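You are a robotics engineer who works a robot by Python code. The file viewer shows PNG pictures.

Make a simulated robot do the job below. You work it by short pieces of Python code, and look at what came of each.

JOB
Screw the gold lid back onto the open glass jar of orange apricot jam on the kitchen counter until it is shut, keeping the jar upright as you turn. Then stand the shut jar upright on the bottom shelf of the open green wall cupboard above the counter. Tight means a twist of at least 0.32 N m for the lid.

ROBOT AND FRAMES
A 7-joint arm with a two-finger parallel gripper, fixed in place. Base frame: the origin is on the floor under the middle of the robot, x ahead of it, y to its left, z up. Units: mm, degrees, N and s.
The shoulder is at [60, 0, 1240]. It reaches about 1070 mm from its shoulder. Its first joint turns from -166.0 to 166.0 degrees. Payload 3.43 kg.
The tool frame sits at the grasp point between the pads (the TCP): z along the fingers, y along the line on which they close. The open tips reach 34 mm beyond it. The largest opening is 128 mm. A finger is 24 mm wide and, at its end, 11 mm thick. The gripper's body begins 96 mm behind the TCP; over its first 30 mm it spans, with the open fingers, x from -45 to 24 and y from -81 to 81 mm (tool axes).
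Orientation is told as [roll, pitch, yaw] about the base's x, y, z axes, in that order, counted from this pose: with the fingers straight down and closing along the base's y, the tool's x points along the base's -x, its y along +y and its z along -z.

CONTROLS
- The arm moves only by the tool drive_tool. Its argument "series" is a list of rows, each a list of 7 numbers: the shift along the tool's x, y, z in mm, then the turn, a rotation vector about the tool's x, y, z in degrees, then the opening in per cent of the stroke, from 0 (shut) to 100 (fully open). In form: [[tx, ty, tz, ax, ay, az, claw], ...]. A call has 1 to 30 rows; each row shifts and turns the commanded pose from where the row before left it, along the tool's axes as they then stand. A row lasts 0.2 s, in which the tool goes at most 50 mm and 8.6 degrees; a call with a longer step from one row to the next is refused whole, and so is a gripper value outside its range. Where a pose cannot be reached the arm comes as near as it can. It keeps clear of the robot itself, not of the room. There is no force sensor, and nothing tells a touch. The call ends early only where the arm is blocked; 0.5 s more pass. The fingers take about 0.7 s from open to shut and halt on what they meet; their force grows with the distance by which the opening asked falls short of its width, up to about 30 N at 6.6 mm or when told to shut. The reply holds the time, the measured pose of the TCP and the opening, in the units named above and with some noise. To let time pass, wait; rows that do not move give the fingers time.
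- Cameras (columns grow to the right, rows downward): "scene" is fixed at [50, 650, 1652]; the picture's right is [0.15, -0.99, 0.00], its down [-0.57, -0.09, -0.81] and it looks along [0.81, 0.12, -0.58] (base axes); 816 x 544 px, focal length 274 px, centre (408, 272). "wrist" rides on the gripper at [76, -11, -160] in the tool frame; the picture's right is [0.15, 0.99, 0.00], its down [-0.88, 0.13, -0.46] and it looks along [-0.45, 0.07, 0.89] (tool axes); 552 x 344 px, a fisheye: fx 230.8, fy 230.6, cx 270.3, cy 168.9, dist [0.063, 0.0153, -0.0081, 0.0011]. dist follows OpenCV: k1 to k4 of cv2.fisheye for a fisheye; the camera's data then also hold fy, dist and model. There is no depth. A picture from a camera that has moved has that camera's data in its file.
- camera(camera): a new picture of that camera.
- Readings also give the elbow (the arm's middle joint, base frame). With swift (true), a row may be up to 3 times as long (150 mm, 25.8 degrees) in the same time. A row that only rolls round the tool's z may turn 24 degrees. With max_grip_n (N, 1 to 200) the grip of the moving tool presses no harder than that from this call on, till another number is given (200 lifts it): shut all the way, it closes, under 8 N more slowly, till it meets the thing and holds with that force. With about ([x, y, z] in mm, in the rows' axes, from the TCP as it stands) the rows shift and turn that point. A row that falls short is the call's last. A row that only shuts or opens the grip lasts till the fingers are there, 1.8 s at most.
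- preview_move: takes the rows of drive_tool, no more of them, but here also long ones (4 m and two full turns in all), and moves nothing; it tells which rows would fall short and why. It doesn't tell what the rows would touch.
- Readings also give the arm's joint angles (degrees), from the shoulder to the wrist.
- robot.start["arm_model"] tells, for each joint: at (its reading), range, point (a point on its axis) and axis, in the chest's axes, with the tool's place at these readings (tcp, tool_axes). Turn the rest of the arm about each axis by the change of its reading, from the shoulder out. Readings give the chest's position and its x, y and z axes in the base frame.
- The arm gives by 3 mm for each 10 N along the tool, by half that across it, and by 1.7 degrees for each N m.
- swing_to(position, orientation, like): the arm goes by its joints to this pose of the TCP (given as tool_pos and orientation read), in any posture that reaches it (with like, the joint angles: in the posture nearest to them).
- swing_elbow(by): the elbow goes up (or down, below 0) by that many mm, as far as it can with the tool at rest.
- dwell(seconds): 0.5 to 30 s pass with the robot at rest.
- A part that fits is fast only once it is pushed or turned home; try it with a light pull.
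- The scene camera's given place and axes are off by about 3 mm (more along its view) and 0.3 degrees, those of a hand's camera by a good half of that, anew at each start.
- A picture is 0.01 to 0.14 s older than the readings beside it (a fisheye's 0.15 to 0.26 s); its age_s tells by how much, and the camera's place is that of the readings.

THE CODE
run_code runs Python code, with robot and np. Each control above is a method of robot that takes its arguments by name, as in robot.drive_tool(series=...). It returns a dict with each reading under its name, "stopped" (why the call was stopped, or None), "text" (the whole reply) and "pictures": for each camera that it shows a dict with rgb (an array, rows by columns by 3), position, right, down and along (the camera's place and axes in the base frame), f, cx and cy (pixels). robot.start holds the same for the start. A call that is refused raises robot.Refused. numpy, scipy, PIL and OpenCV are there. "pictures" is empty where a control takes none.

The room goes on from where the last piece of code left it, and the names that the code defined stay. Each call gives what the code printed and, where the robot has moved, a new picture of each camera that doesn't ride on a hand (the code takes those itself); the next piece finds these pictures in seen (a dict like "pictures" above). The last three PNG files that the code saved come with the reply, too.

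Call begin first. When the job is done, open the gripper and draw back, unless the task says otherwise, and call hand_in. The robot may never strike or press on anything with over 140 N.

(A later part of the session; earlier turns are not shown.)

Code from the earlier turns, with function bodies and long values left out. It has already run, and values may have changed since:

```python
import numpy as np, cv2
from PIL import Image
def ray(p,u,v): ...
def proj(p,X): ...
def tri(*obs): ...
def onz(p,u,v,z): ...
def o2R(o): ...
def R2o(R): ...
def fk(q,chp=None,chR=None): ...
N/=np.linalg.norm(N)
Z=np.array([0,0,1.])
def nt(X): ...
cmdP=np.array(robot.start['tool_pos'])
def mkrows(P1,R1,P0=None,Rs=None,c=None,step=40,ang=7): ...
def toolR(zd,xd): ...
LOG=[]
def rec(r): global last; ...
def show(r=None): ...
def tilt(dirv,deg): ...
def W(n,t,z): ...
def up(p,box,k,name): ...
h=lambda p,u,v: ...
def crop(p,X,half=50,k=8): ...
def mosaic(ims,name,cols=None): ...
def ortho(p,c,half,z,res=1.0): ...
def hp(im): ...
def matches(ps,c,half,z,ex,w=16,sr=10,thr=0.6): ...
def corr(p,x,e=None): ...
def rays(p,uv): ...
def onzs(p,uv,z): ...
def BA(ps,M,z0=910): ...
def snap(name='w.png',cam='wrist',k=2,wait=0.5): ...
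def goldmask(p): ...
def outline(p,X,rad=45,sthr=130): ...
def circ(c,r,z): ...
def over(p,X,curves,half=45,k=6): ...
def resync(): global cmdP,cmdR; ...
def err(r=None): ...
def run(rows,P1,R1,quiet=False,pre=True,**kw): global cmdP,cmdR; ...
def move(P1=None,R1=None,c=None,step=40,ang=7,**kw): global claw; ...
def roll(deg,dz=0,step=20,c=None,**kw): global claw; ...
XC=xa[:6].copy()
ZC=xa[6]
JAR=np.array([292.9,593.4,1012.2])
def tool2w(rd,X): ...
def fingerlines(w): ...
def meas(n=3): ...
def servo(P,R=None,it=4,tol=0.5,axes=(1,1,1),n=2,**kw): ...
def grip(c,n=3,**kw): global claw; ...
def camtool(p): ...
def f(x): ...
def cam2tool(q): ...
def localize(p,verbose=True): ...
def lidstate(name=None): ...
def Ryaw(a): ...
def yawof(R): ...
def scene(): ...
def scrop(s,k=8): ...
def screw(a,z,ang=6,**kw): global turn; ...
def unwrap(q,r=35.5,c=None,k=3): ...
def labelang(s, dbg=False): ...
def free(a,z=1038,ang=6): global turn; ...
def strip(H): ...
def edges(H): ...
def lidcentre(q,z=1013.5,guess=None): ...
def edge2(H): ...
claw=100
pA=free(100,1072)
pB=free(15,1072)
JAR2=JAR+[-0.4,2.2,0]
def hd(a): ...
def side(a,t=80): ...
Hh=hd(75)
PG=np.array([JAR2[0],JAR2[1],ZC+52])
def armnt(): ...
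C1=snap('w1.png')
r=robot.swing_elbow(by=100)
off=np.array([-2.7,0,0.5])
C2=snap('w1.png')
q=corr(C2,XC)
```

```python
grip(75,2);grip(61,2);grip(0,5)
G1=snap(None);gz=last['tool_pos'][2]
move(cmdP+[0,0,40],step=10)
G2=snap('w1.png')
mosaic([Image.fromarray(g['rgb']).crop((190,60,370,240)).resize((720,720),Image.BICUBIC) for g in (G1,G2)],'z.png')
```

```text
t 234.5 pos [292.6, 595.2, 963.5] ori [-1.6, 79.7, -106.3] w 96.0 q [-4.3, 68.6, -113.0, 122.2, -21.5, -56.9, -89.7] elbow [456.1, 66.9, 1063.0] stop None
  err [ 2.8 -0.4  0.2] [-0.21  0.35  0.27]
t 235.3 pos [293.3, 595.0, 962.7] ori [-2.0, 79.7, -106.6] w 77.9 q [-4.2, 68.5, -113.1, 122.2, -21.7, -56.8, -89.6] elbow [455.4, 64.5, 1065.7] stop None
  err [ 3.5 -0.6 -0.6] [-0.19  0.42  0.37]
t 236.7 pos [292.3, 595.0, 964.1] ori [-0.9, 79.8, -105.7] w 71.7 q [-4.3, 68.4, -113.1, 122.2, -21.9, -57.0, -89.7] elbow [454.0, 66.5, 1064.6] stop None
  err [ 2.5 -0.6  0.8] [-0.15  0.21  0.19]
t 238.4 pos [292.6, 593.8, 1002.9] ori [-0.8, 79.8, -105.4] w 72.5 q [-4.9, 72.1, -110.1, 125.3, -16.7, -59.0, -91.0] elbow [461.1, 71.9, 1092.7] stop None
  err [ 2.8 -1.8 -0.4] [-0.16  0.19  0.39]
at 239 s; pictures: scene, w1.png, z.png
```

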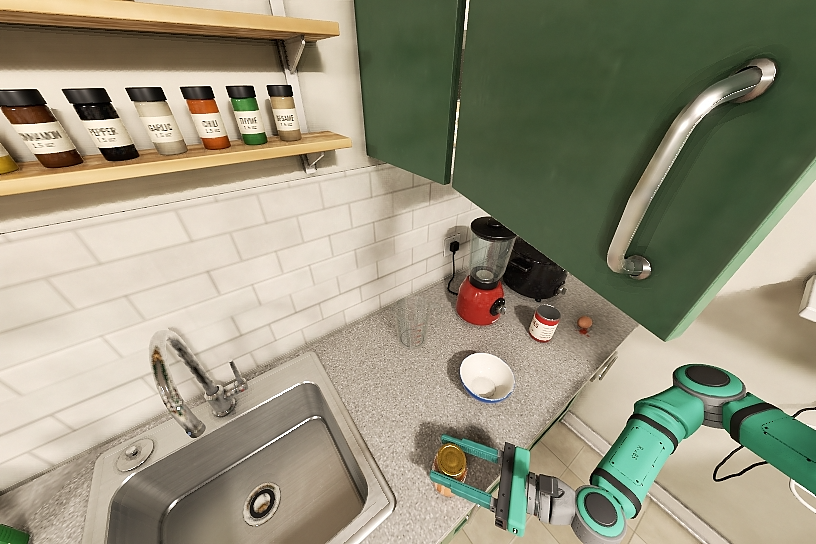

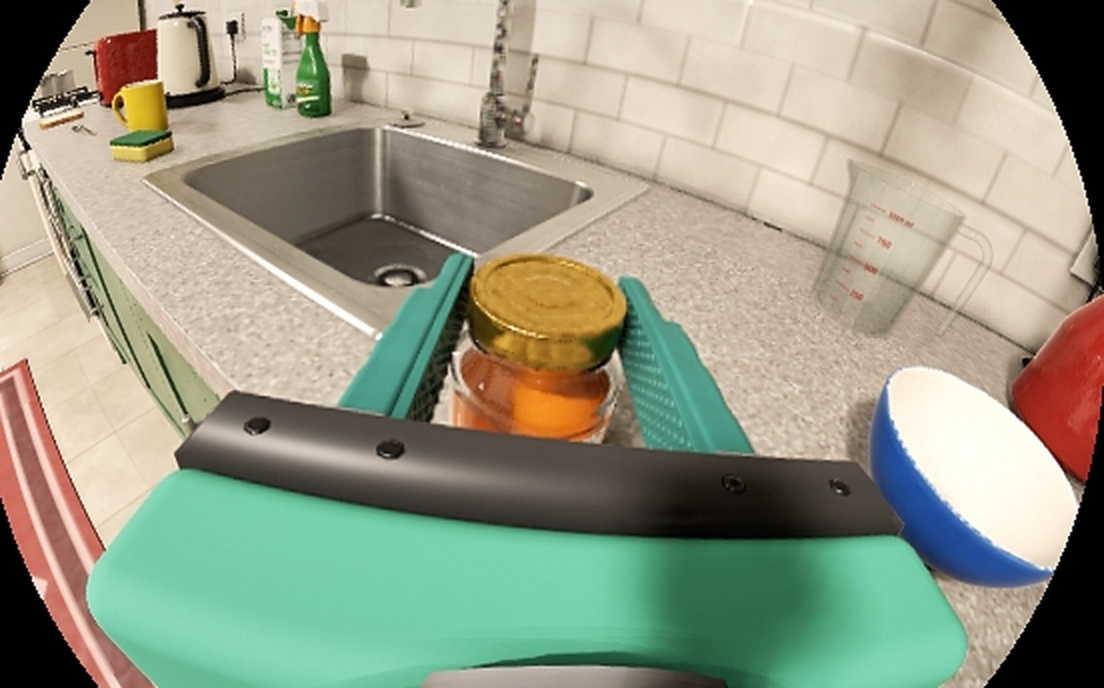

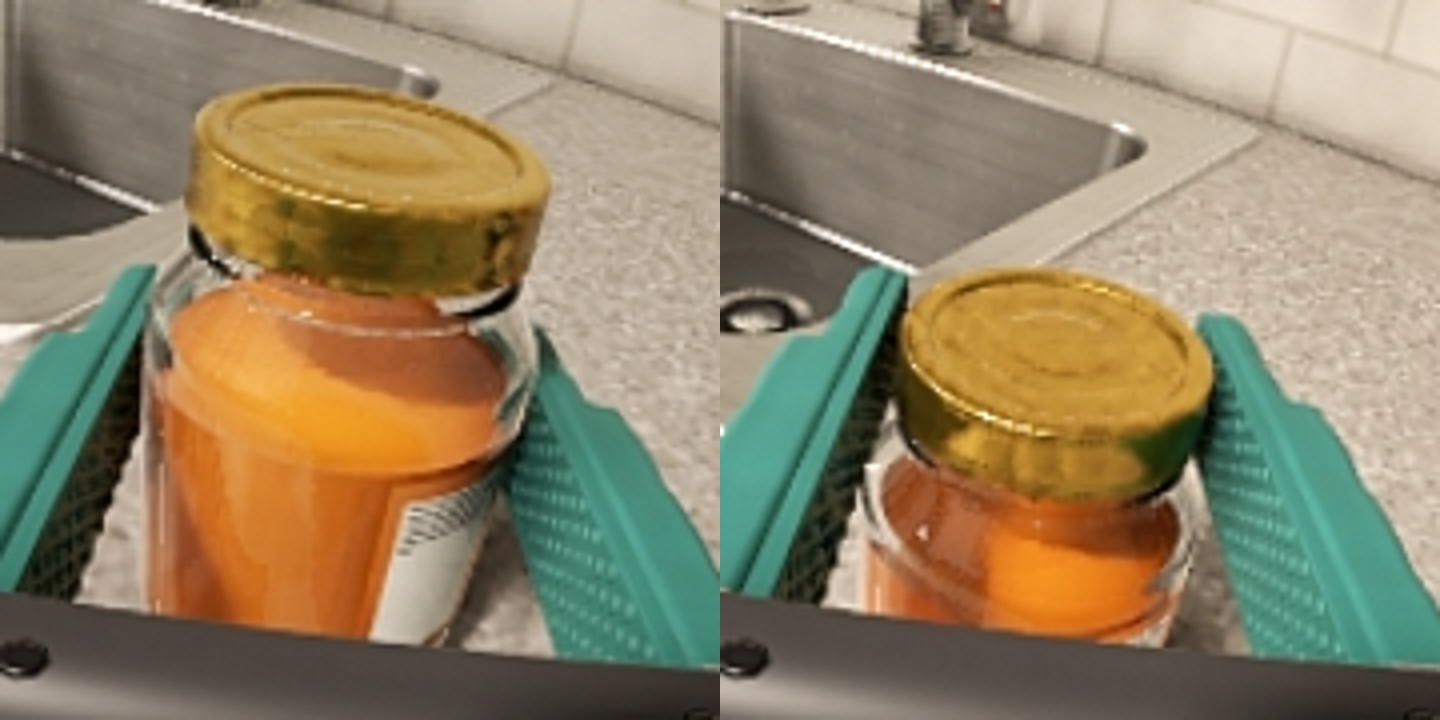

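```python
for l in LOG[-8:]: print(l['t'],l['tool_pos'],l['gripper_width'],l['stopped'])
print('claw',claw)
G3=snap('w1.png');show();print(err())
q=corr(G3,XC)
over(q,JAR2-[0,0,20],[(circ(JAR2,30.1,1015),(0,0,255)),(circ(JAR2,35.5,ZC+68),(0,160,0))],70,7).save('z.png')
s=scene();Image.fromarray(s['rgb']).crop((415,420,525,530)).resize((880,880),Image.BICUBIC).save('m.png')
```

```text
233.3 [292.5, 595.3, 963.5] 128.2 None
233.8 [292.6, 595.1, 963.6] 128.2 None
234.5 [292.6, 595.2, 963.5] 96.0 None
235.3 [293.3, 595.0, 962.7] 77.9 None
236.7 [292.3, 595.0, 964.1] 71.7 None
237.2 [292.2, 595.1, 964.1] 71.7 None
238.4 [292.6, 593.8, 1002.9] 72.5 None
238.9 [292.6, 593.6, 1002.8] 63.3 None
claw 0
t 239.4 pos [292.4, 594.0, 1002.9] ori [-0.9, 80.0, -105.6] w 63.1 q [-4.9, 72.0, -110.1, 125.2, -16.9, -59.0, -91.0] elbow [461.0, 73.8, 1093.1] stop None
(array([ 2.6, -1.6, -0.4]), array([0.04, 0.15, 0.29]))
at 239 s; pictures: scene, w1.png, z.png, m.png
```

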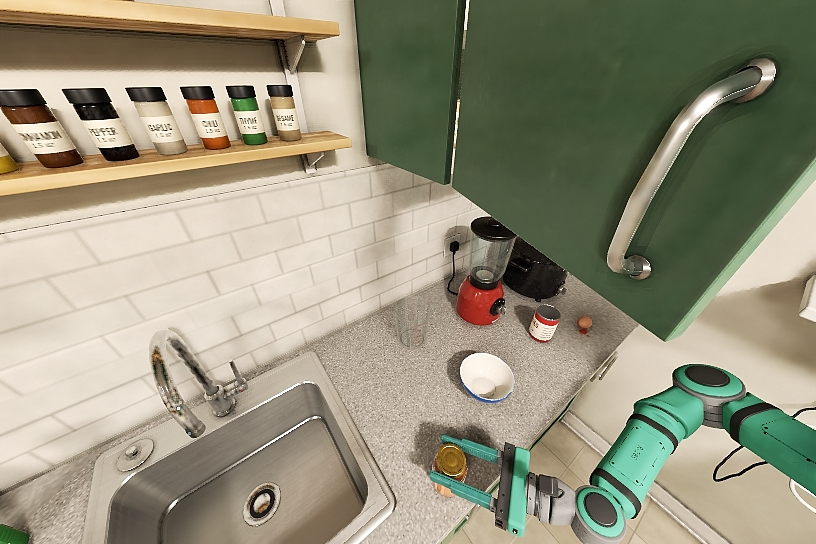

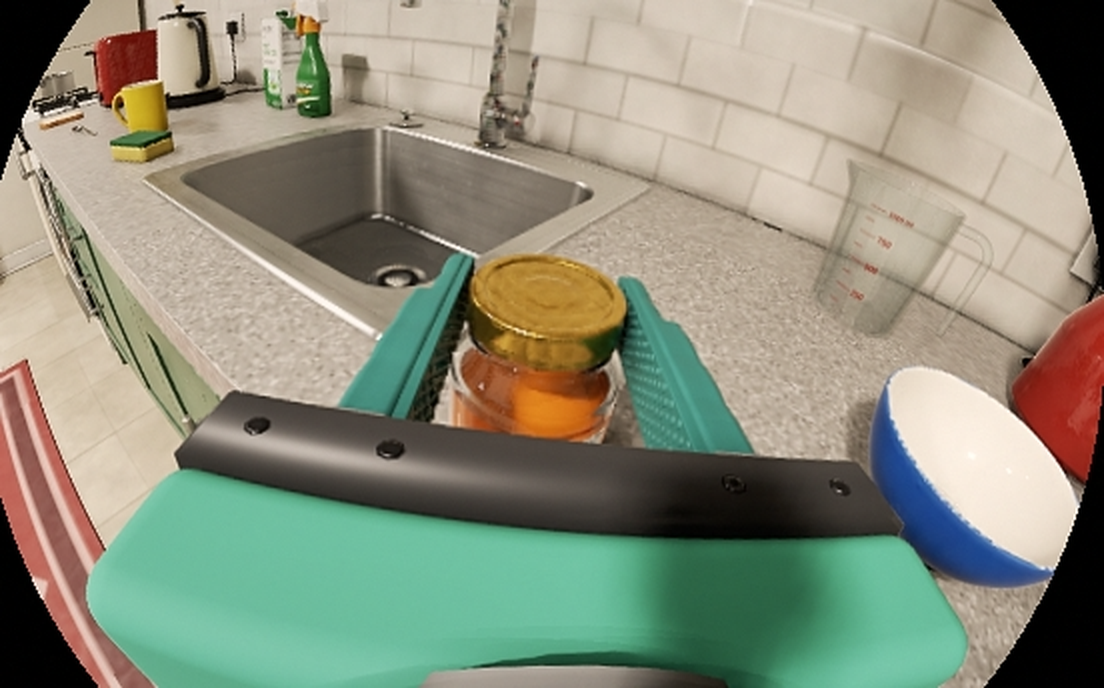

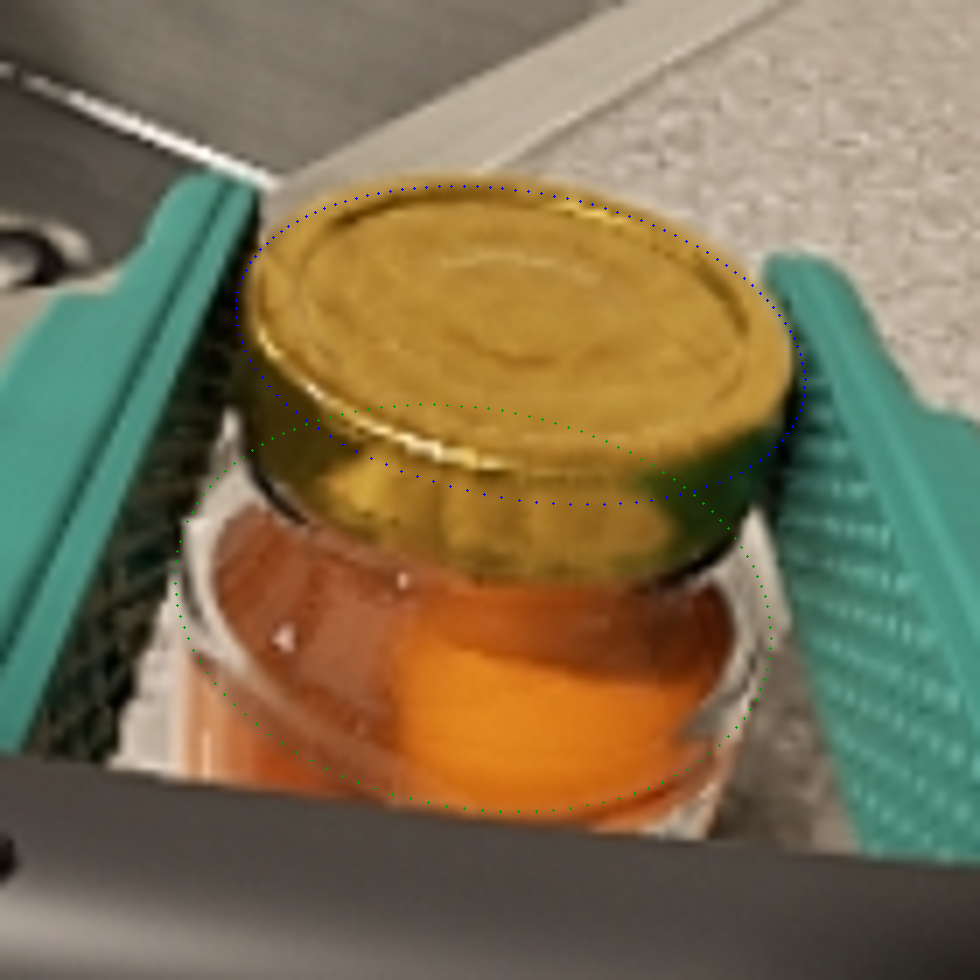

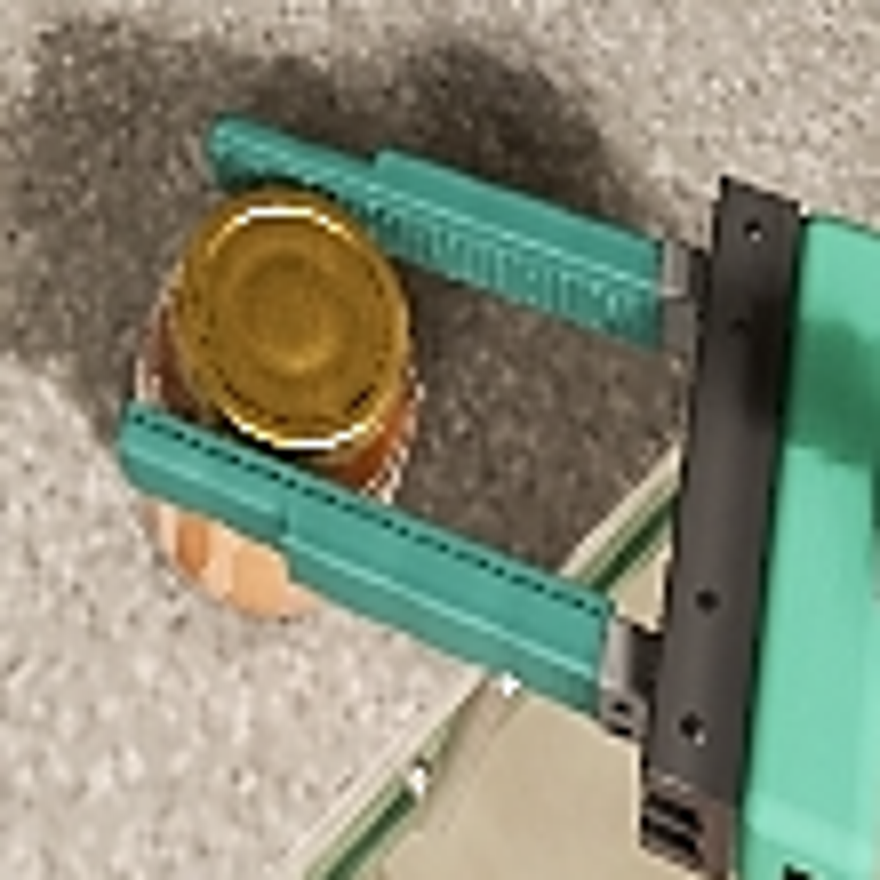

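```python
grip(56,2);grip(70,2);grip(100,3)
G4=snap(None)
move(PG-85*Hh+[0,0,25]+off,step=15)
C3=snap('w1.png')
cv=[(circ(JAR2,30.1,1015),(0,0,255)),(circ(JAR2,35.5,ZC+68),(0,160,0)),(circ(JAR2,35,ZC+2),(255,0,0))]
mosaic([over(corr(p,XC),JAR2-[0,0,50],cv,65,6) for p in (C1,C3)],'z.png')
over(corr(G4,XC),JAR2-[0,0,20],cv,70,6).save('m.png')
```

```text
t 240.2 pos [292.9, 593.6, 1003.4] ori [-1.3, 80.1, -105.9] w 71.8 q [-4.8, 72.0, -110.1, 125.3, -16.9, -58.9, -90.9] elbow [464.3, 73.9, 1090.8] stop None
  err [ 3.1 -2.   0.1] [0.16 0.19 0.38]
t 241.0 pos [292.4, 594.1, 1003.1] ori [-0.5, 79.6, -105.1] w 88.8 q [-5.1, 72.3, -110.0, 125.3, -16.2, -59.1, -91.1] elbow [463.8, 72.9, 1095.4] stop None
  err [ 2.6 -1.5 -0.2] [-0.36  0.19  0.39]
t 242.0 pos [292.3, 593.8, 1003.6] ori [-0.8, 79.8, -105.3] w 128.1 q [-4.9, 72.3, -110.0, 125.4, -16.3, -59.0, -91.0] elbow [465.5, 72.5, 1094.5] stop None
  err [ 2.5 -1.8  0.3] [-0.16  0.19  0.49]
t 244.1 pos [271.5, 515.9, 988.8] ori [-0.7, 79.7, -105.4] w 128.1 q [3.8, 70.1, -117.7, 135.8, -23.0, -62.6, -92.3] elbow [465.9, 11.7, 1074.9] stop None
  err [3.7 2.4 0.5] [-0.26  0.2   0.29]
at 245 s; pictures: scene, w1.png, z.png, m.png
```

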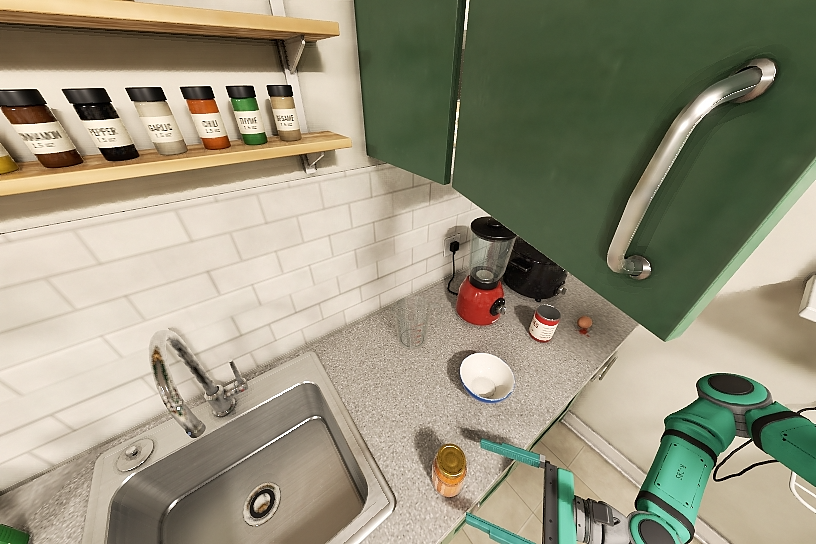

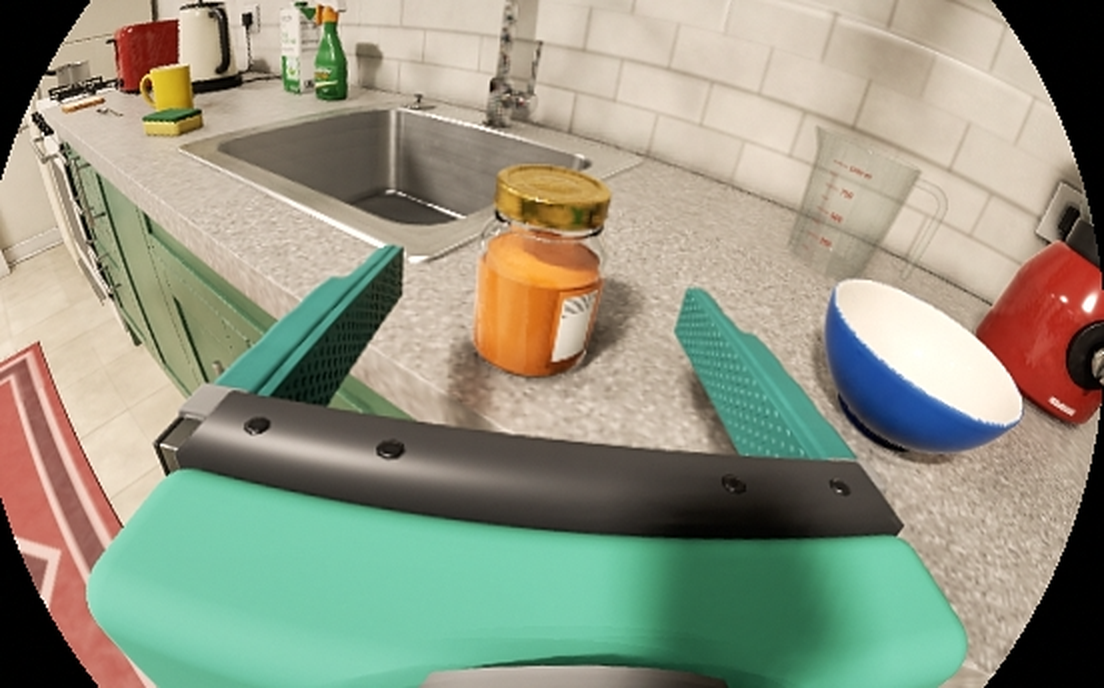

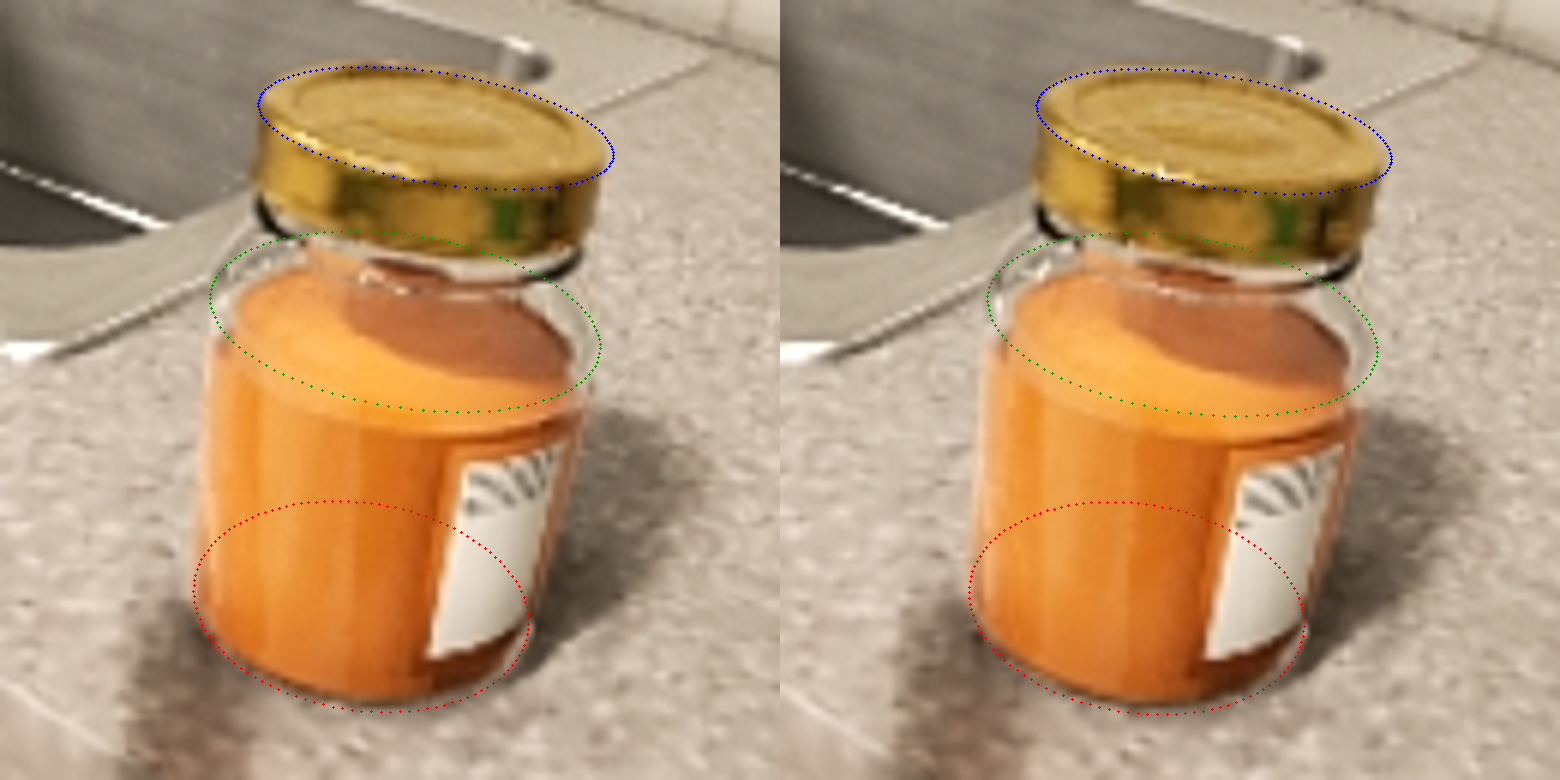

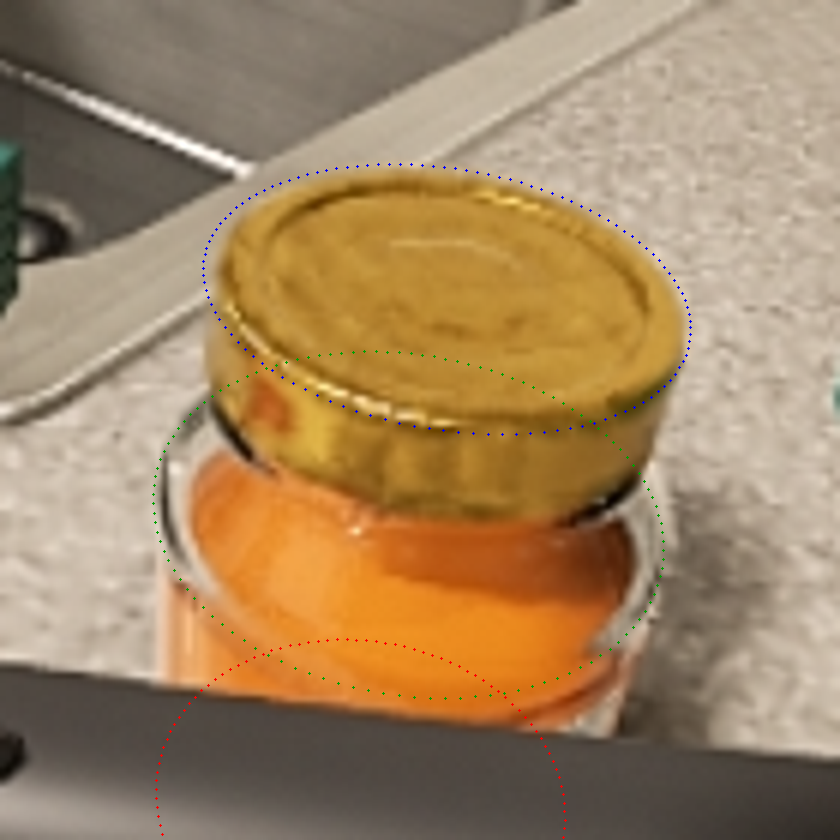

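```python
move(PG-45*Hh+[0,0,3]+off,step=15,quiet=True)
move(PG+off+[0,0,-3],step=12)
grip(75,2);grip(61,2);grip(0,6,max_grip_n=200)
G1=snap(None,wait=1.5);gz=last['tool_pos'][2];gcmd=cmdP.copy();show()
def lidpix(p):
    hsv=cv2.cvtColor(p['rgb'],cv2.COLOR_RGB2HSV)
    m=(hsv[...,1]>110)&(hsv[...,0]>=17)&(hsv[...,0]<32);m[:60]=0;m[215:]=0;m[:,:235]=0;m[:,335:]=0
    col=m[:,275:290].mean(1);return int(np.argmax(col>0.6))
def held(ref):
    p=snap(None,wait=1.0);a=cv2.cvtColor(ref['rgb'],cv2.COLOR_RGB2GRAY)[140:215,270:325];b=cv2.cvtColor(p['rgb'],cv2.COLOR_RGB2GRAY)[120:235,255:340]
    cc=cv2.matchTemplate(b,a,cv2.TM_CCOEFF_NORMED);_,mx,_,(u,v)=cv2.minMaxLoc(cc)
    print('   z',last['tool_pos'][2],'w',last['gripper_width'],'lid top row',lidpix(p),'(ref',lidpix(ref),') label shift',u-15,v-20,round(mx,2));return p
GS=[G1]
for dz in (4,4,6):
    move(cmdP+[0,0,dz],step=2);GS.append(held(G1))
    if abs(lidpix(GS[-1])-lidpix(G1))>2: break
mosaic([Image.fromarray(g['rgb']).crop((190,60,370,240)).resize((450,450),Image.BICUBIC) for g in GS],'z.png')
```

```text
t 247.1 pos [292.5, 596.0, 960.1] ori [-1.0, 79.7, -105.6] w 128.1 q [-4.2, 68.0, -113.3, 121.7, -22.2, -56.6, -89.7] elbow [452.8, 68.2, 1061.6] stop None
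  err [ 2.7  0.4 -0.2] [-0.24  0.25  0.38]
t 247.9 pos [291.7, 594.7, 959.1] ori [-1.3, 79.7, -106.0] w 95.9 q [-4.1, 68.0, -113.3, 121.8, -22.2, -56.5, -89.7] elbow [452.8, 68.2, 1061.6] stop None
  err [ 1.9 -0.9 -1.2] [-0.23  0.3   0.28]
t 248.7 pos [291.7, 594.9, 958.8] ori [-1.6, 79.8, -106.5] w 77.9 q [-4.1, 67.9, -113.3, 121.7, -22.3, -56.4, -89.6] elbow [454.1, 64.2, 1063.1] stop None
  err [ 1.9 -0.7 -1.5] [-0.12  0.32  0.08]
t 250.3 pos [291.5, 594.9, 959.1] ori [-2.2, 79.8, -106.8] w 71.6 q [-4.1, 67.9, -113.3, 121.7, -22.4, -56.3, -89.6] elbow [454.1, 64.2, 1063.1] stop None
  err [ 1.7 -0.7 -1.2] [-0.09  0.43  0.37]
t 251.8 pos [291.6, 594.8, 959.1] ori [-2.3, 79.8, -106.7] w 71.6 q [-4.1, 67.9, -113.3, 121.7, -22.4, -56.3, -89.6] elbow [454.1, 64.2, 1063.1] stop None
t 252.7 pos [293.8, 596.5, 962.6] ori [-2.6, 79.9, -107.1] w 71.6 q [-4.2, 68.2, -112.9, 121.9, -21.9, -56.4, -89.6] elbow [456.4, 65.2, 1065.5] stop None
  err [ 4.   0.9 -1.7] [0.03 0.46 0.46]
   z 962.9 w 71.6 lid top row 77 (ref 77 ) label shift 0 0 0.99
t 254.4 pos [293.6, 595.9, 967.2] ori [-2.6, 79.9, -107.3] w 71.6 q [-4.1, 68.6, -112.7, 122.3, -21.3, -56.6, -89.8] elbow [454.8, 66.2, 1069.1] stop None
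  err [ 3.8  0.3 -1.1] [0.03 0.46 0.26]
   z 967.2 w 71.6 lid top row 77 (ref 77 ) label shift 0 0 0.98
t 256.3 pos [293.9, 596.8, 973.0] ori [-2.7, 79.9, -107.3] w 71.6 q [-4.4, 69.2, -112.2, 122.7, -20.5, -56.9, -90.0] elbow [454.5, 69.4, 1071.5] stop None
  err [ 4.1  1.2 -1.3] [0.04 0.48 0.36]
   z 972.9 w 71.6 lid top row 78 (ref 77 ) label shift 0 0 0.97
at 257 s; pictures: scene, z.png
```

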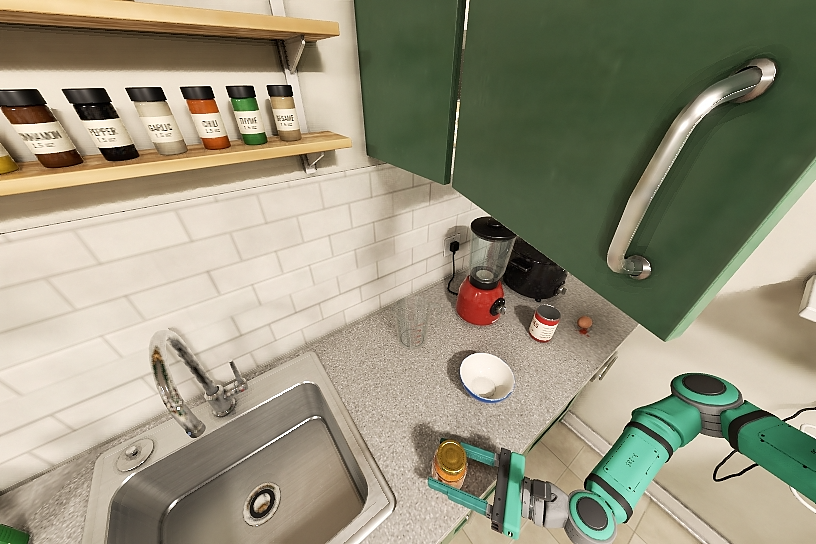

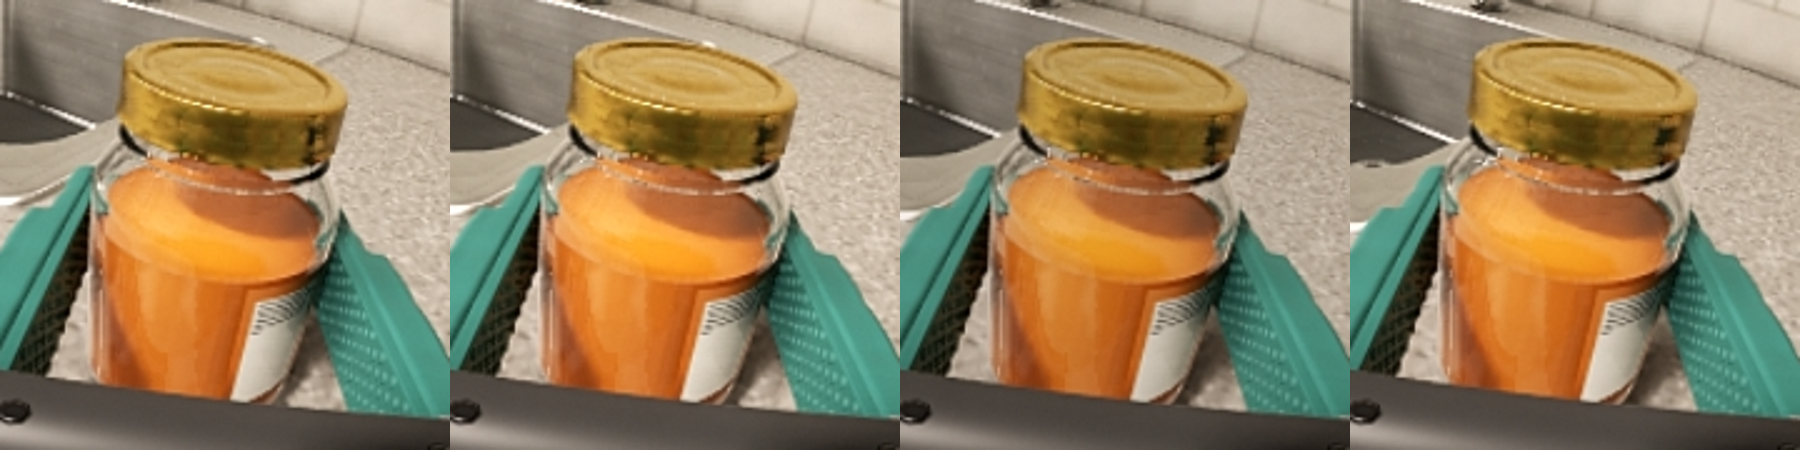

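```python
rec(robot.dwell(seconds=5));GS=[held(G1)]
for i in range(2):
    move(cmdP+[0,0,10],step=10,quiet=True);move(cmdP+[0,0,-10],step=10,quiet=True)
GS.append(held(G1))
for dz in (10,10,15):
    move(cmdP+[0,0,dz]+N*8,step=4,quiet=True);GS.append(held(G1))
    if abs(lidpix(GS[-1])-lidpix(G1))>2: break
mosaic([Image.fromarray(g['rgb']).crop((190,60,370,240)).resize((360,360),Image.BICUBIC) for g in GS],'z.png')
```

```text
z 972.9 w 71.6 lid top row 77 (ref 77 ) label shift 0 0 0.97
   z 973.0 w 71.5 lid top row 77 (ref 77 ) label shift 0 0 0.97
   z 982.8 w 71.5 lid top row 77 (ref 77 ) label shift 0 0 0.95
   z 994.4 w 71.5 lid top row 78 (ref 77 ) label shift 0 0 0.95
   z 1009.3 w 71.5 lid top row 77 (ref 77 ) label shift 0 0 0.95
at 274 s; pictures: scene, z.png
```

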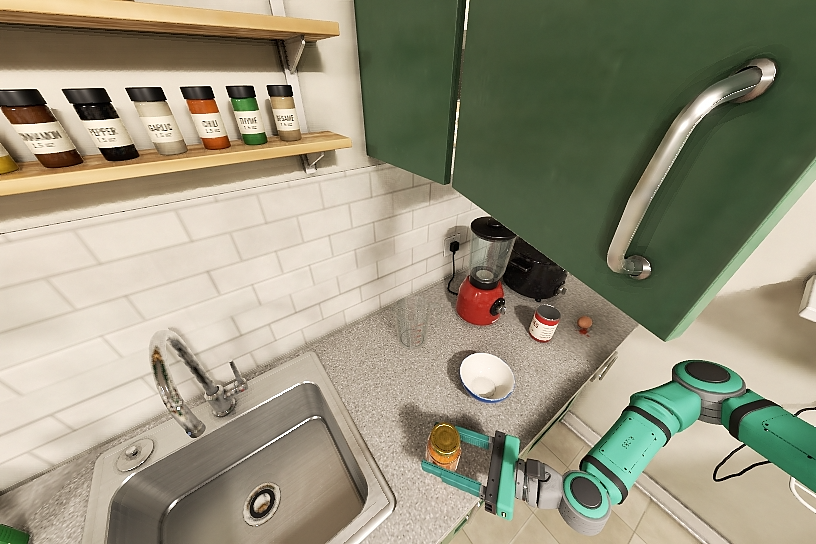

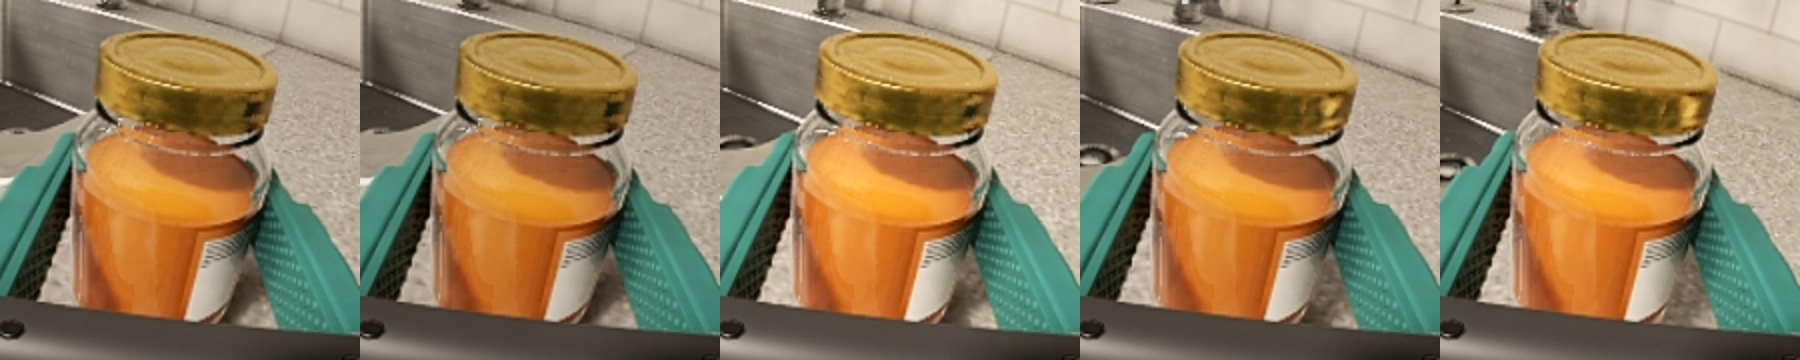

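```python
JB=959.3-ZC
move(W(670,-200,1110),step=15,quiet=True);armnt();held(G1)
move(W(740,150,1170),side(58),step=20,ang=3);armnt();held(G1)
move(W(760,160,1380),side(52),step=20,ang=3);armnt();p=held(G1)
Image.fromarray(p['rgb']).resize((1104,688),Image.LANCZOS).save('w1.png')
```

```text
elbow [ 400.2  287.  1189.4] wrist [ 465.6  -92.7 1147.7]
   z 1108.7 w 71.5 lid top row 77 (ref 77 ) label shift 0 0 0.91
t 281.5 pos [630.1, 424.6, 1168.1] ori [-1.5, 79.9, -123.4] w 71.5 q [25.6, 94.6, -97.7, 118.7, 6.0, -34.2, -90.1] elbow [467.8, -153.2, 1268.0] stop None
  err [ 3.7  3.  -1.9] [0.06 0.27 0.08]
   elbow [ 221.3  439.4 1270. ] wrist [ 509.2  187.  1210.1]
   z 1168.0 w 71.5 lid top row 77 (ref 77 ) label shift 0 0 0.81
t 285.2 pos [652.7, 429.8, 1379.9] ori [-1.8, 79.8, -129.7] w 71.5 q [24.2, 111.0, -80.8, 111.2, 40.7, -38.2, -105.1] elbow [443.3, -130.3, 1401.9] stop None
  err [ 5.2  0.9 -0.1] [0.04 0.37 0.07]
   elbow [ 220.3  406.6 1402.3] wrist [ 526.   169.2 1421.6]
   z 1380.3 w 71.5 lid top row 77 (ref 77 ) label shift 0 -2 0.69
at 286 s; pictures: scene, w1.png
```

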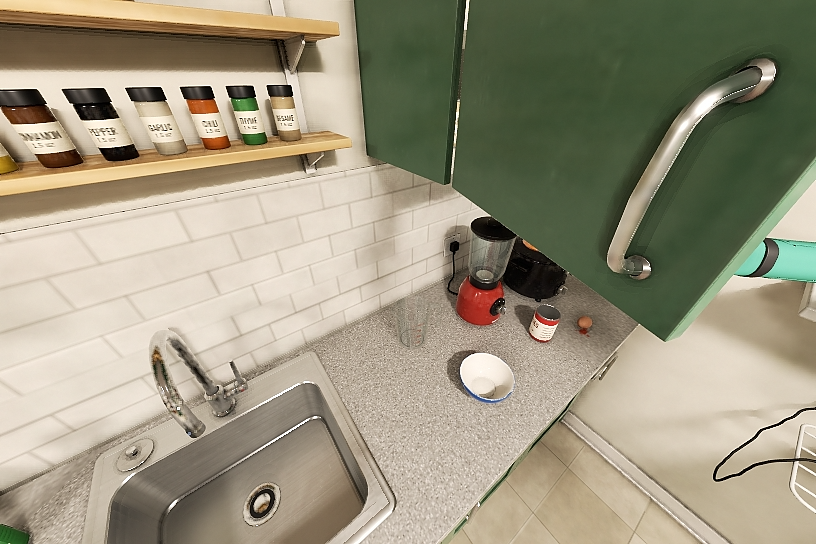

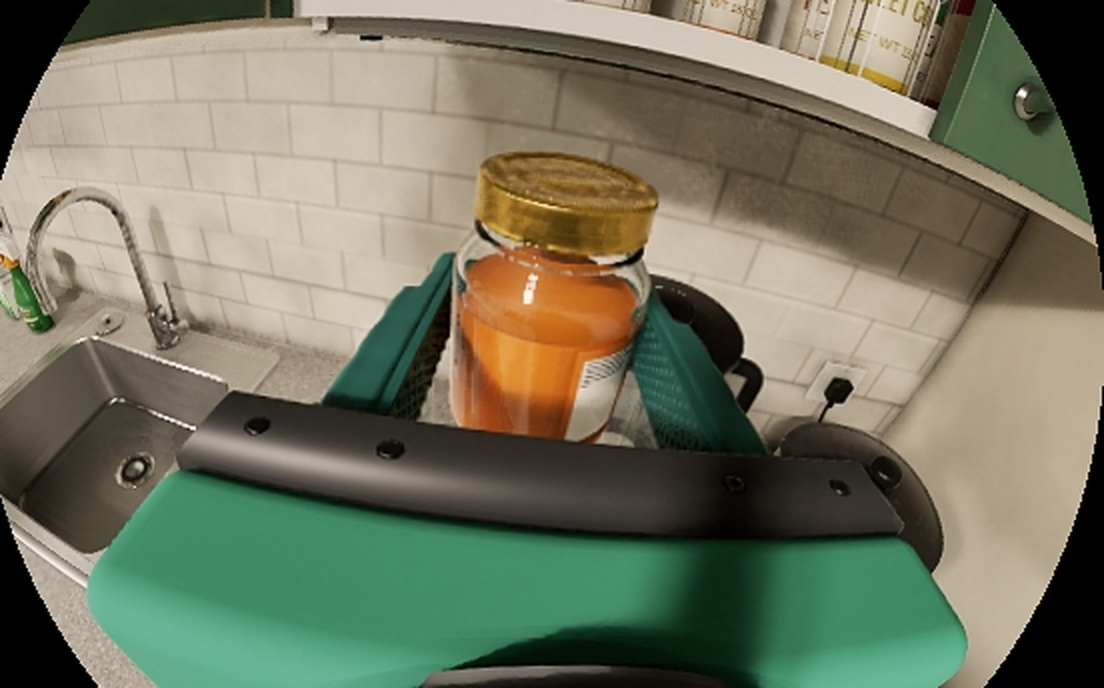

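```python
move(W(775,160,1573),side(46),step=20,ang=3);armnt();p=held(G1)
print(robot.preview_move(series=mkrows(W(970,160,1560),side(46)))['text'])
q=corr(p,XC);TG=W(970,160,1499)
a=cv2.resize(p['rgb'],None,fx=2,fy=2,interpolation=cv2.INTER_CUBIC)
for X in np.r_[circ(TG,36,1499),[W(892,t,1499) for t in range(-25,360,10)],[W(917,t,1717) for t in range(-25,360,10)]]:
    u,v=proj(q,X)[0]*2+0.5;cv2.circle(a,(int(u),int(v)),1,(0,0,255),-1)
Image.fromarray(a).save('w1.png')
```

```text
t 288.6 pos [664.5, 441.3, 1574.6] ori [-0.3, 79.7, -134.3] w 71.5 q [11.2, 110.9, -58.4, 91.1, 59.1, -59.7, -133.5] elbow [457.6, -44.9, 1414.9] stop None
  err [6.4 1.8 1.6] [-0.18  0.25 -0.  ]
   elbow [ 290.3  356.2 1415.4] wrist [ 542.4  140.9 1616.1]
   z 1574.3 w 71.5 lid top row 77 (ref 77 ) label shift 5 -20 0.45
every row is in reach
at 290 s; pictures: scene, w1.png
```

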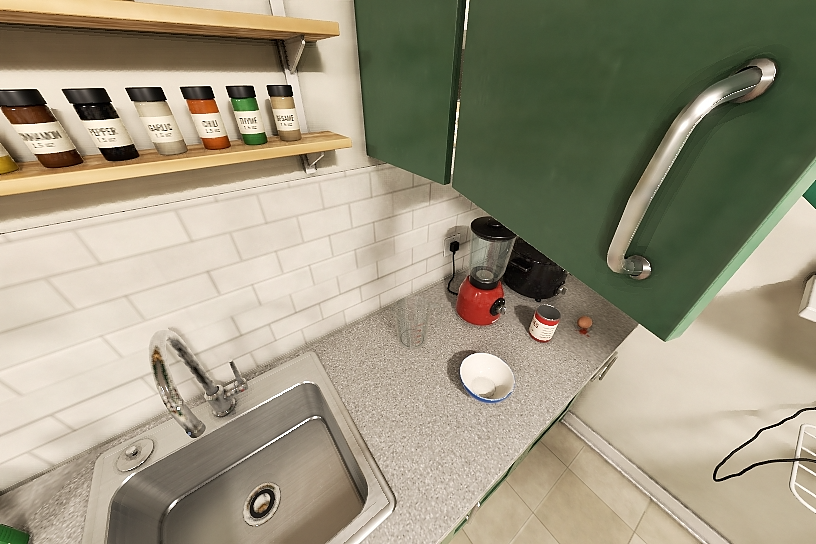

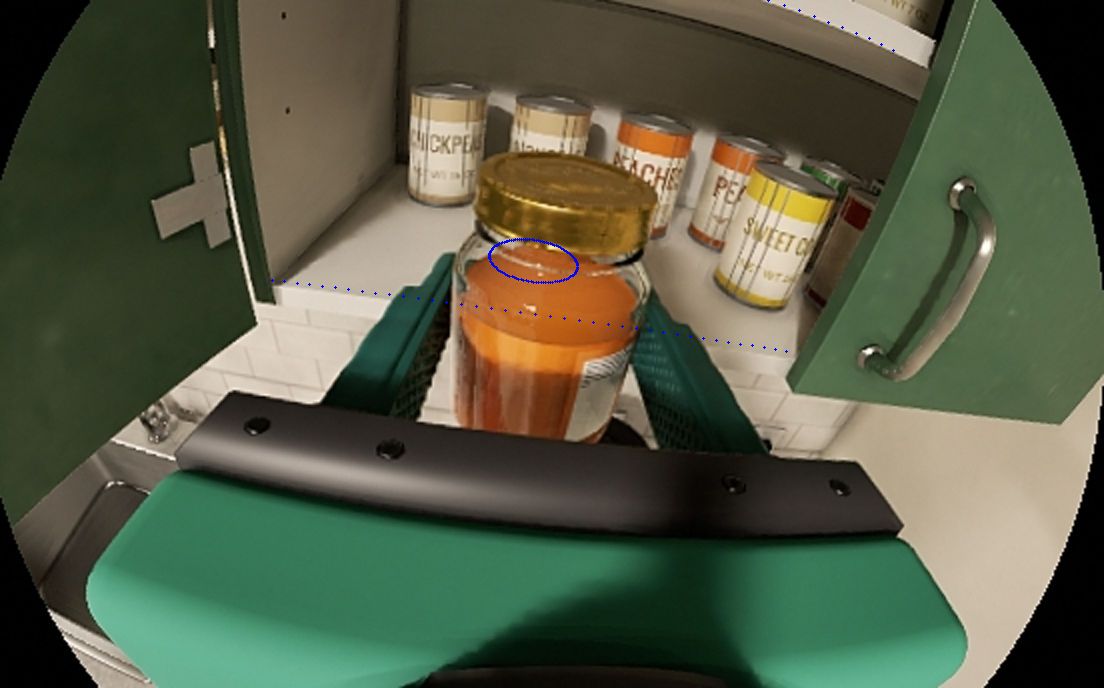

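```python
move(W(870,160,1571),step=15);armnt()
move(W(965,160,1566),step=12);armnt();print(nt(np.array(last['tool_pos'])))
p=held(G1);Image.fromarray(p['rgb']).resize((1104,688),Image.LANCZOS).save('w1.png')
```

```text
t 291.4 pos [729.9, 508.4, 1570.1] ori [-0.4, 79.7, -134.4] w 71.5 q [0.2, 110.4, -63.2, 73.3, 58.4, -53.6, -141.8] elbow [460.4, 35.4, 1406.5] stop None
  err [ 5.1  1.2 -0.9] [-0.17  0.26 -0.01]
   elbow [ 348.6  303.7 1409.1] wrist [ 635.5  140.7 1612.3]
t 293.4 pos [797.1, 576.9, 1565.8] ori [-0.2, 79.7, -134.2] w 71.5 q [-15.0, 110.3, -65.6, 46.4, 61.6, -45.9, -157.4] elbow [441.2, 139.3, 1408.1] stop None
  err [ 5.7  2.1 -0.2] [-0.19  0.23 -0.  ]
   elbow [ 407.5  214.1 1407. ] wrist [ 731.   138.9 1606.6]
[ 970.4  162.6 1565.8]
   z 1566.2 w 71.5 lid top row 77 (ref 77 ) label shift 0 0 0.53
at 294 s; pictures: scene, w1.png
```

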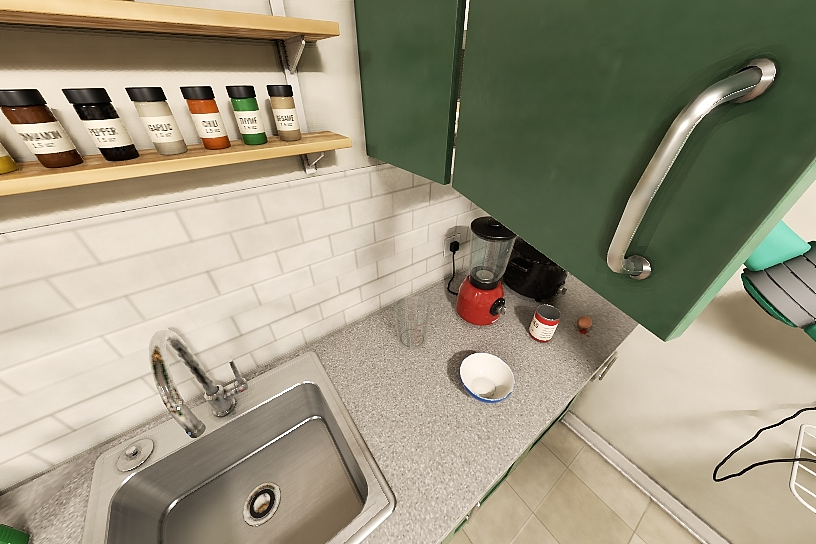

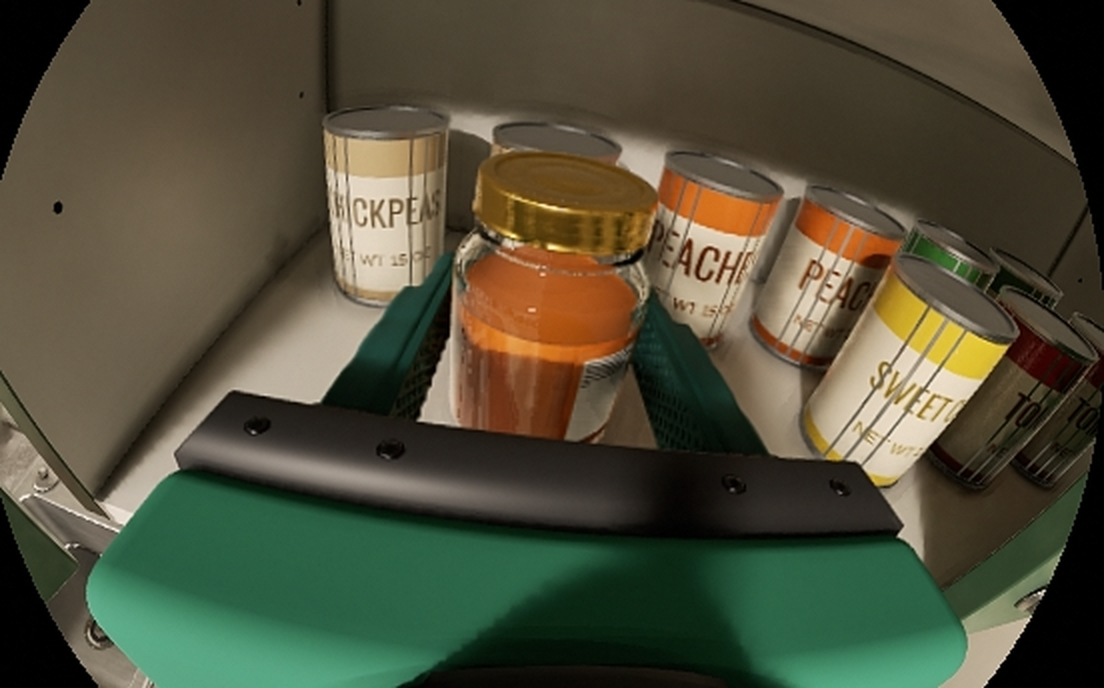

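```python
move(W(965,160,1555),step=4)
for z in (1552,1550,1548,1546.5,1545,1543.5,1542,1540.5,1539):
    move(W(965,160,z),quiet=True);p=snap(None)
    e=err();print(z,last['tool_pos'],e,last['gripper_width'],lidpix(p))
    if e[0][2]>1.9 or lidpix(p)<76: break
Image.fromarray(p['rgb']).resize((1104,688),Image.LANCZOS).save('w1.png')
```

```text
t 295.4 pos [795.8, 577.4, 1554.1] ori [-0.4, 79.8, -134.2] w 71.5 q [-13.7, 109.2, -65.7, 49.1, 60.3, -45.8, -155.4] elbow [445.3, 131.3, 1400.7] stop None
  err [ 4.4  2.6 -0.9] [-0.09  0.19  0.19]
1552 [795.5, 576.7, 1550.7] (array([ 4.1,  1.9, -1.3]), array([-0.09,  0.19,  0.19])) 71.5 77
1550 [796.0, 576.9, 1548.2] (array([ 4.6,  2.1, -1.8]), array([-0.09,  0.19,  0.19])) 71.5 77
1548 [796.2, 576.7, 1547.5] (array([ 4.8,  1.9, -0.5]), array([-0.02,  0.27, -0.12])) 71.5 77
1546.5 [796.3, 576.6, 1547.4] (array([4.9, 1.8, 0.9]), array([-0.01,  0.41, -0.03])) 71.5 77
1545 [795.1, 575.5, 1546.9] (array([3.7, 0.7, 1.9]), array([-0.  ,  0.42,  0.07])) 71.5 77
1543.5 [795.1, 575.5, 1546.9] (array([3.7, 0.7, 3.4]), array([ 0.04,  0.33, -0.02])) 71.5 77
at 301 s; pictures: scene, w1.png
```

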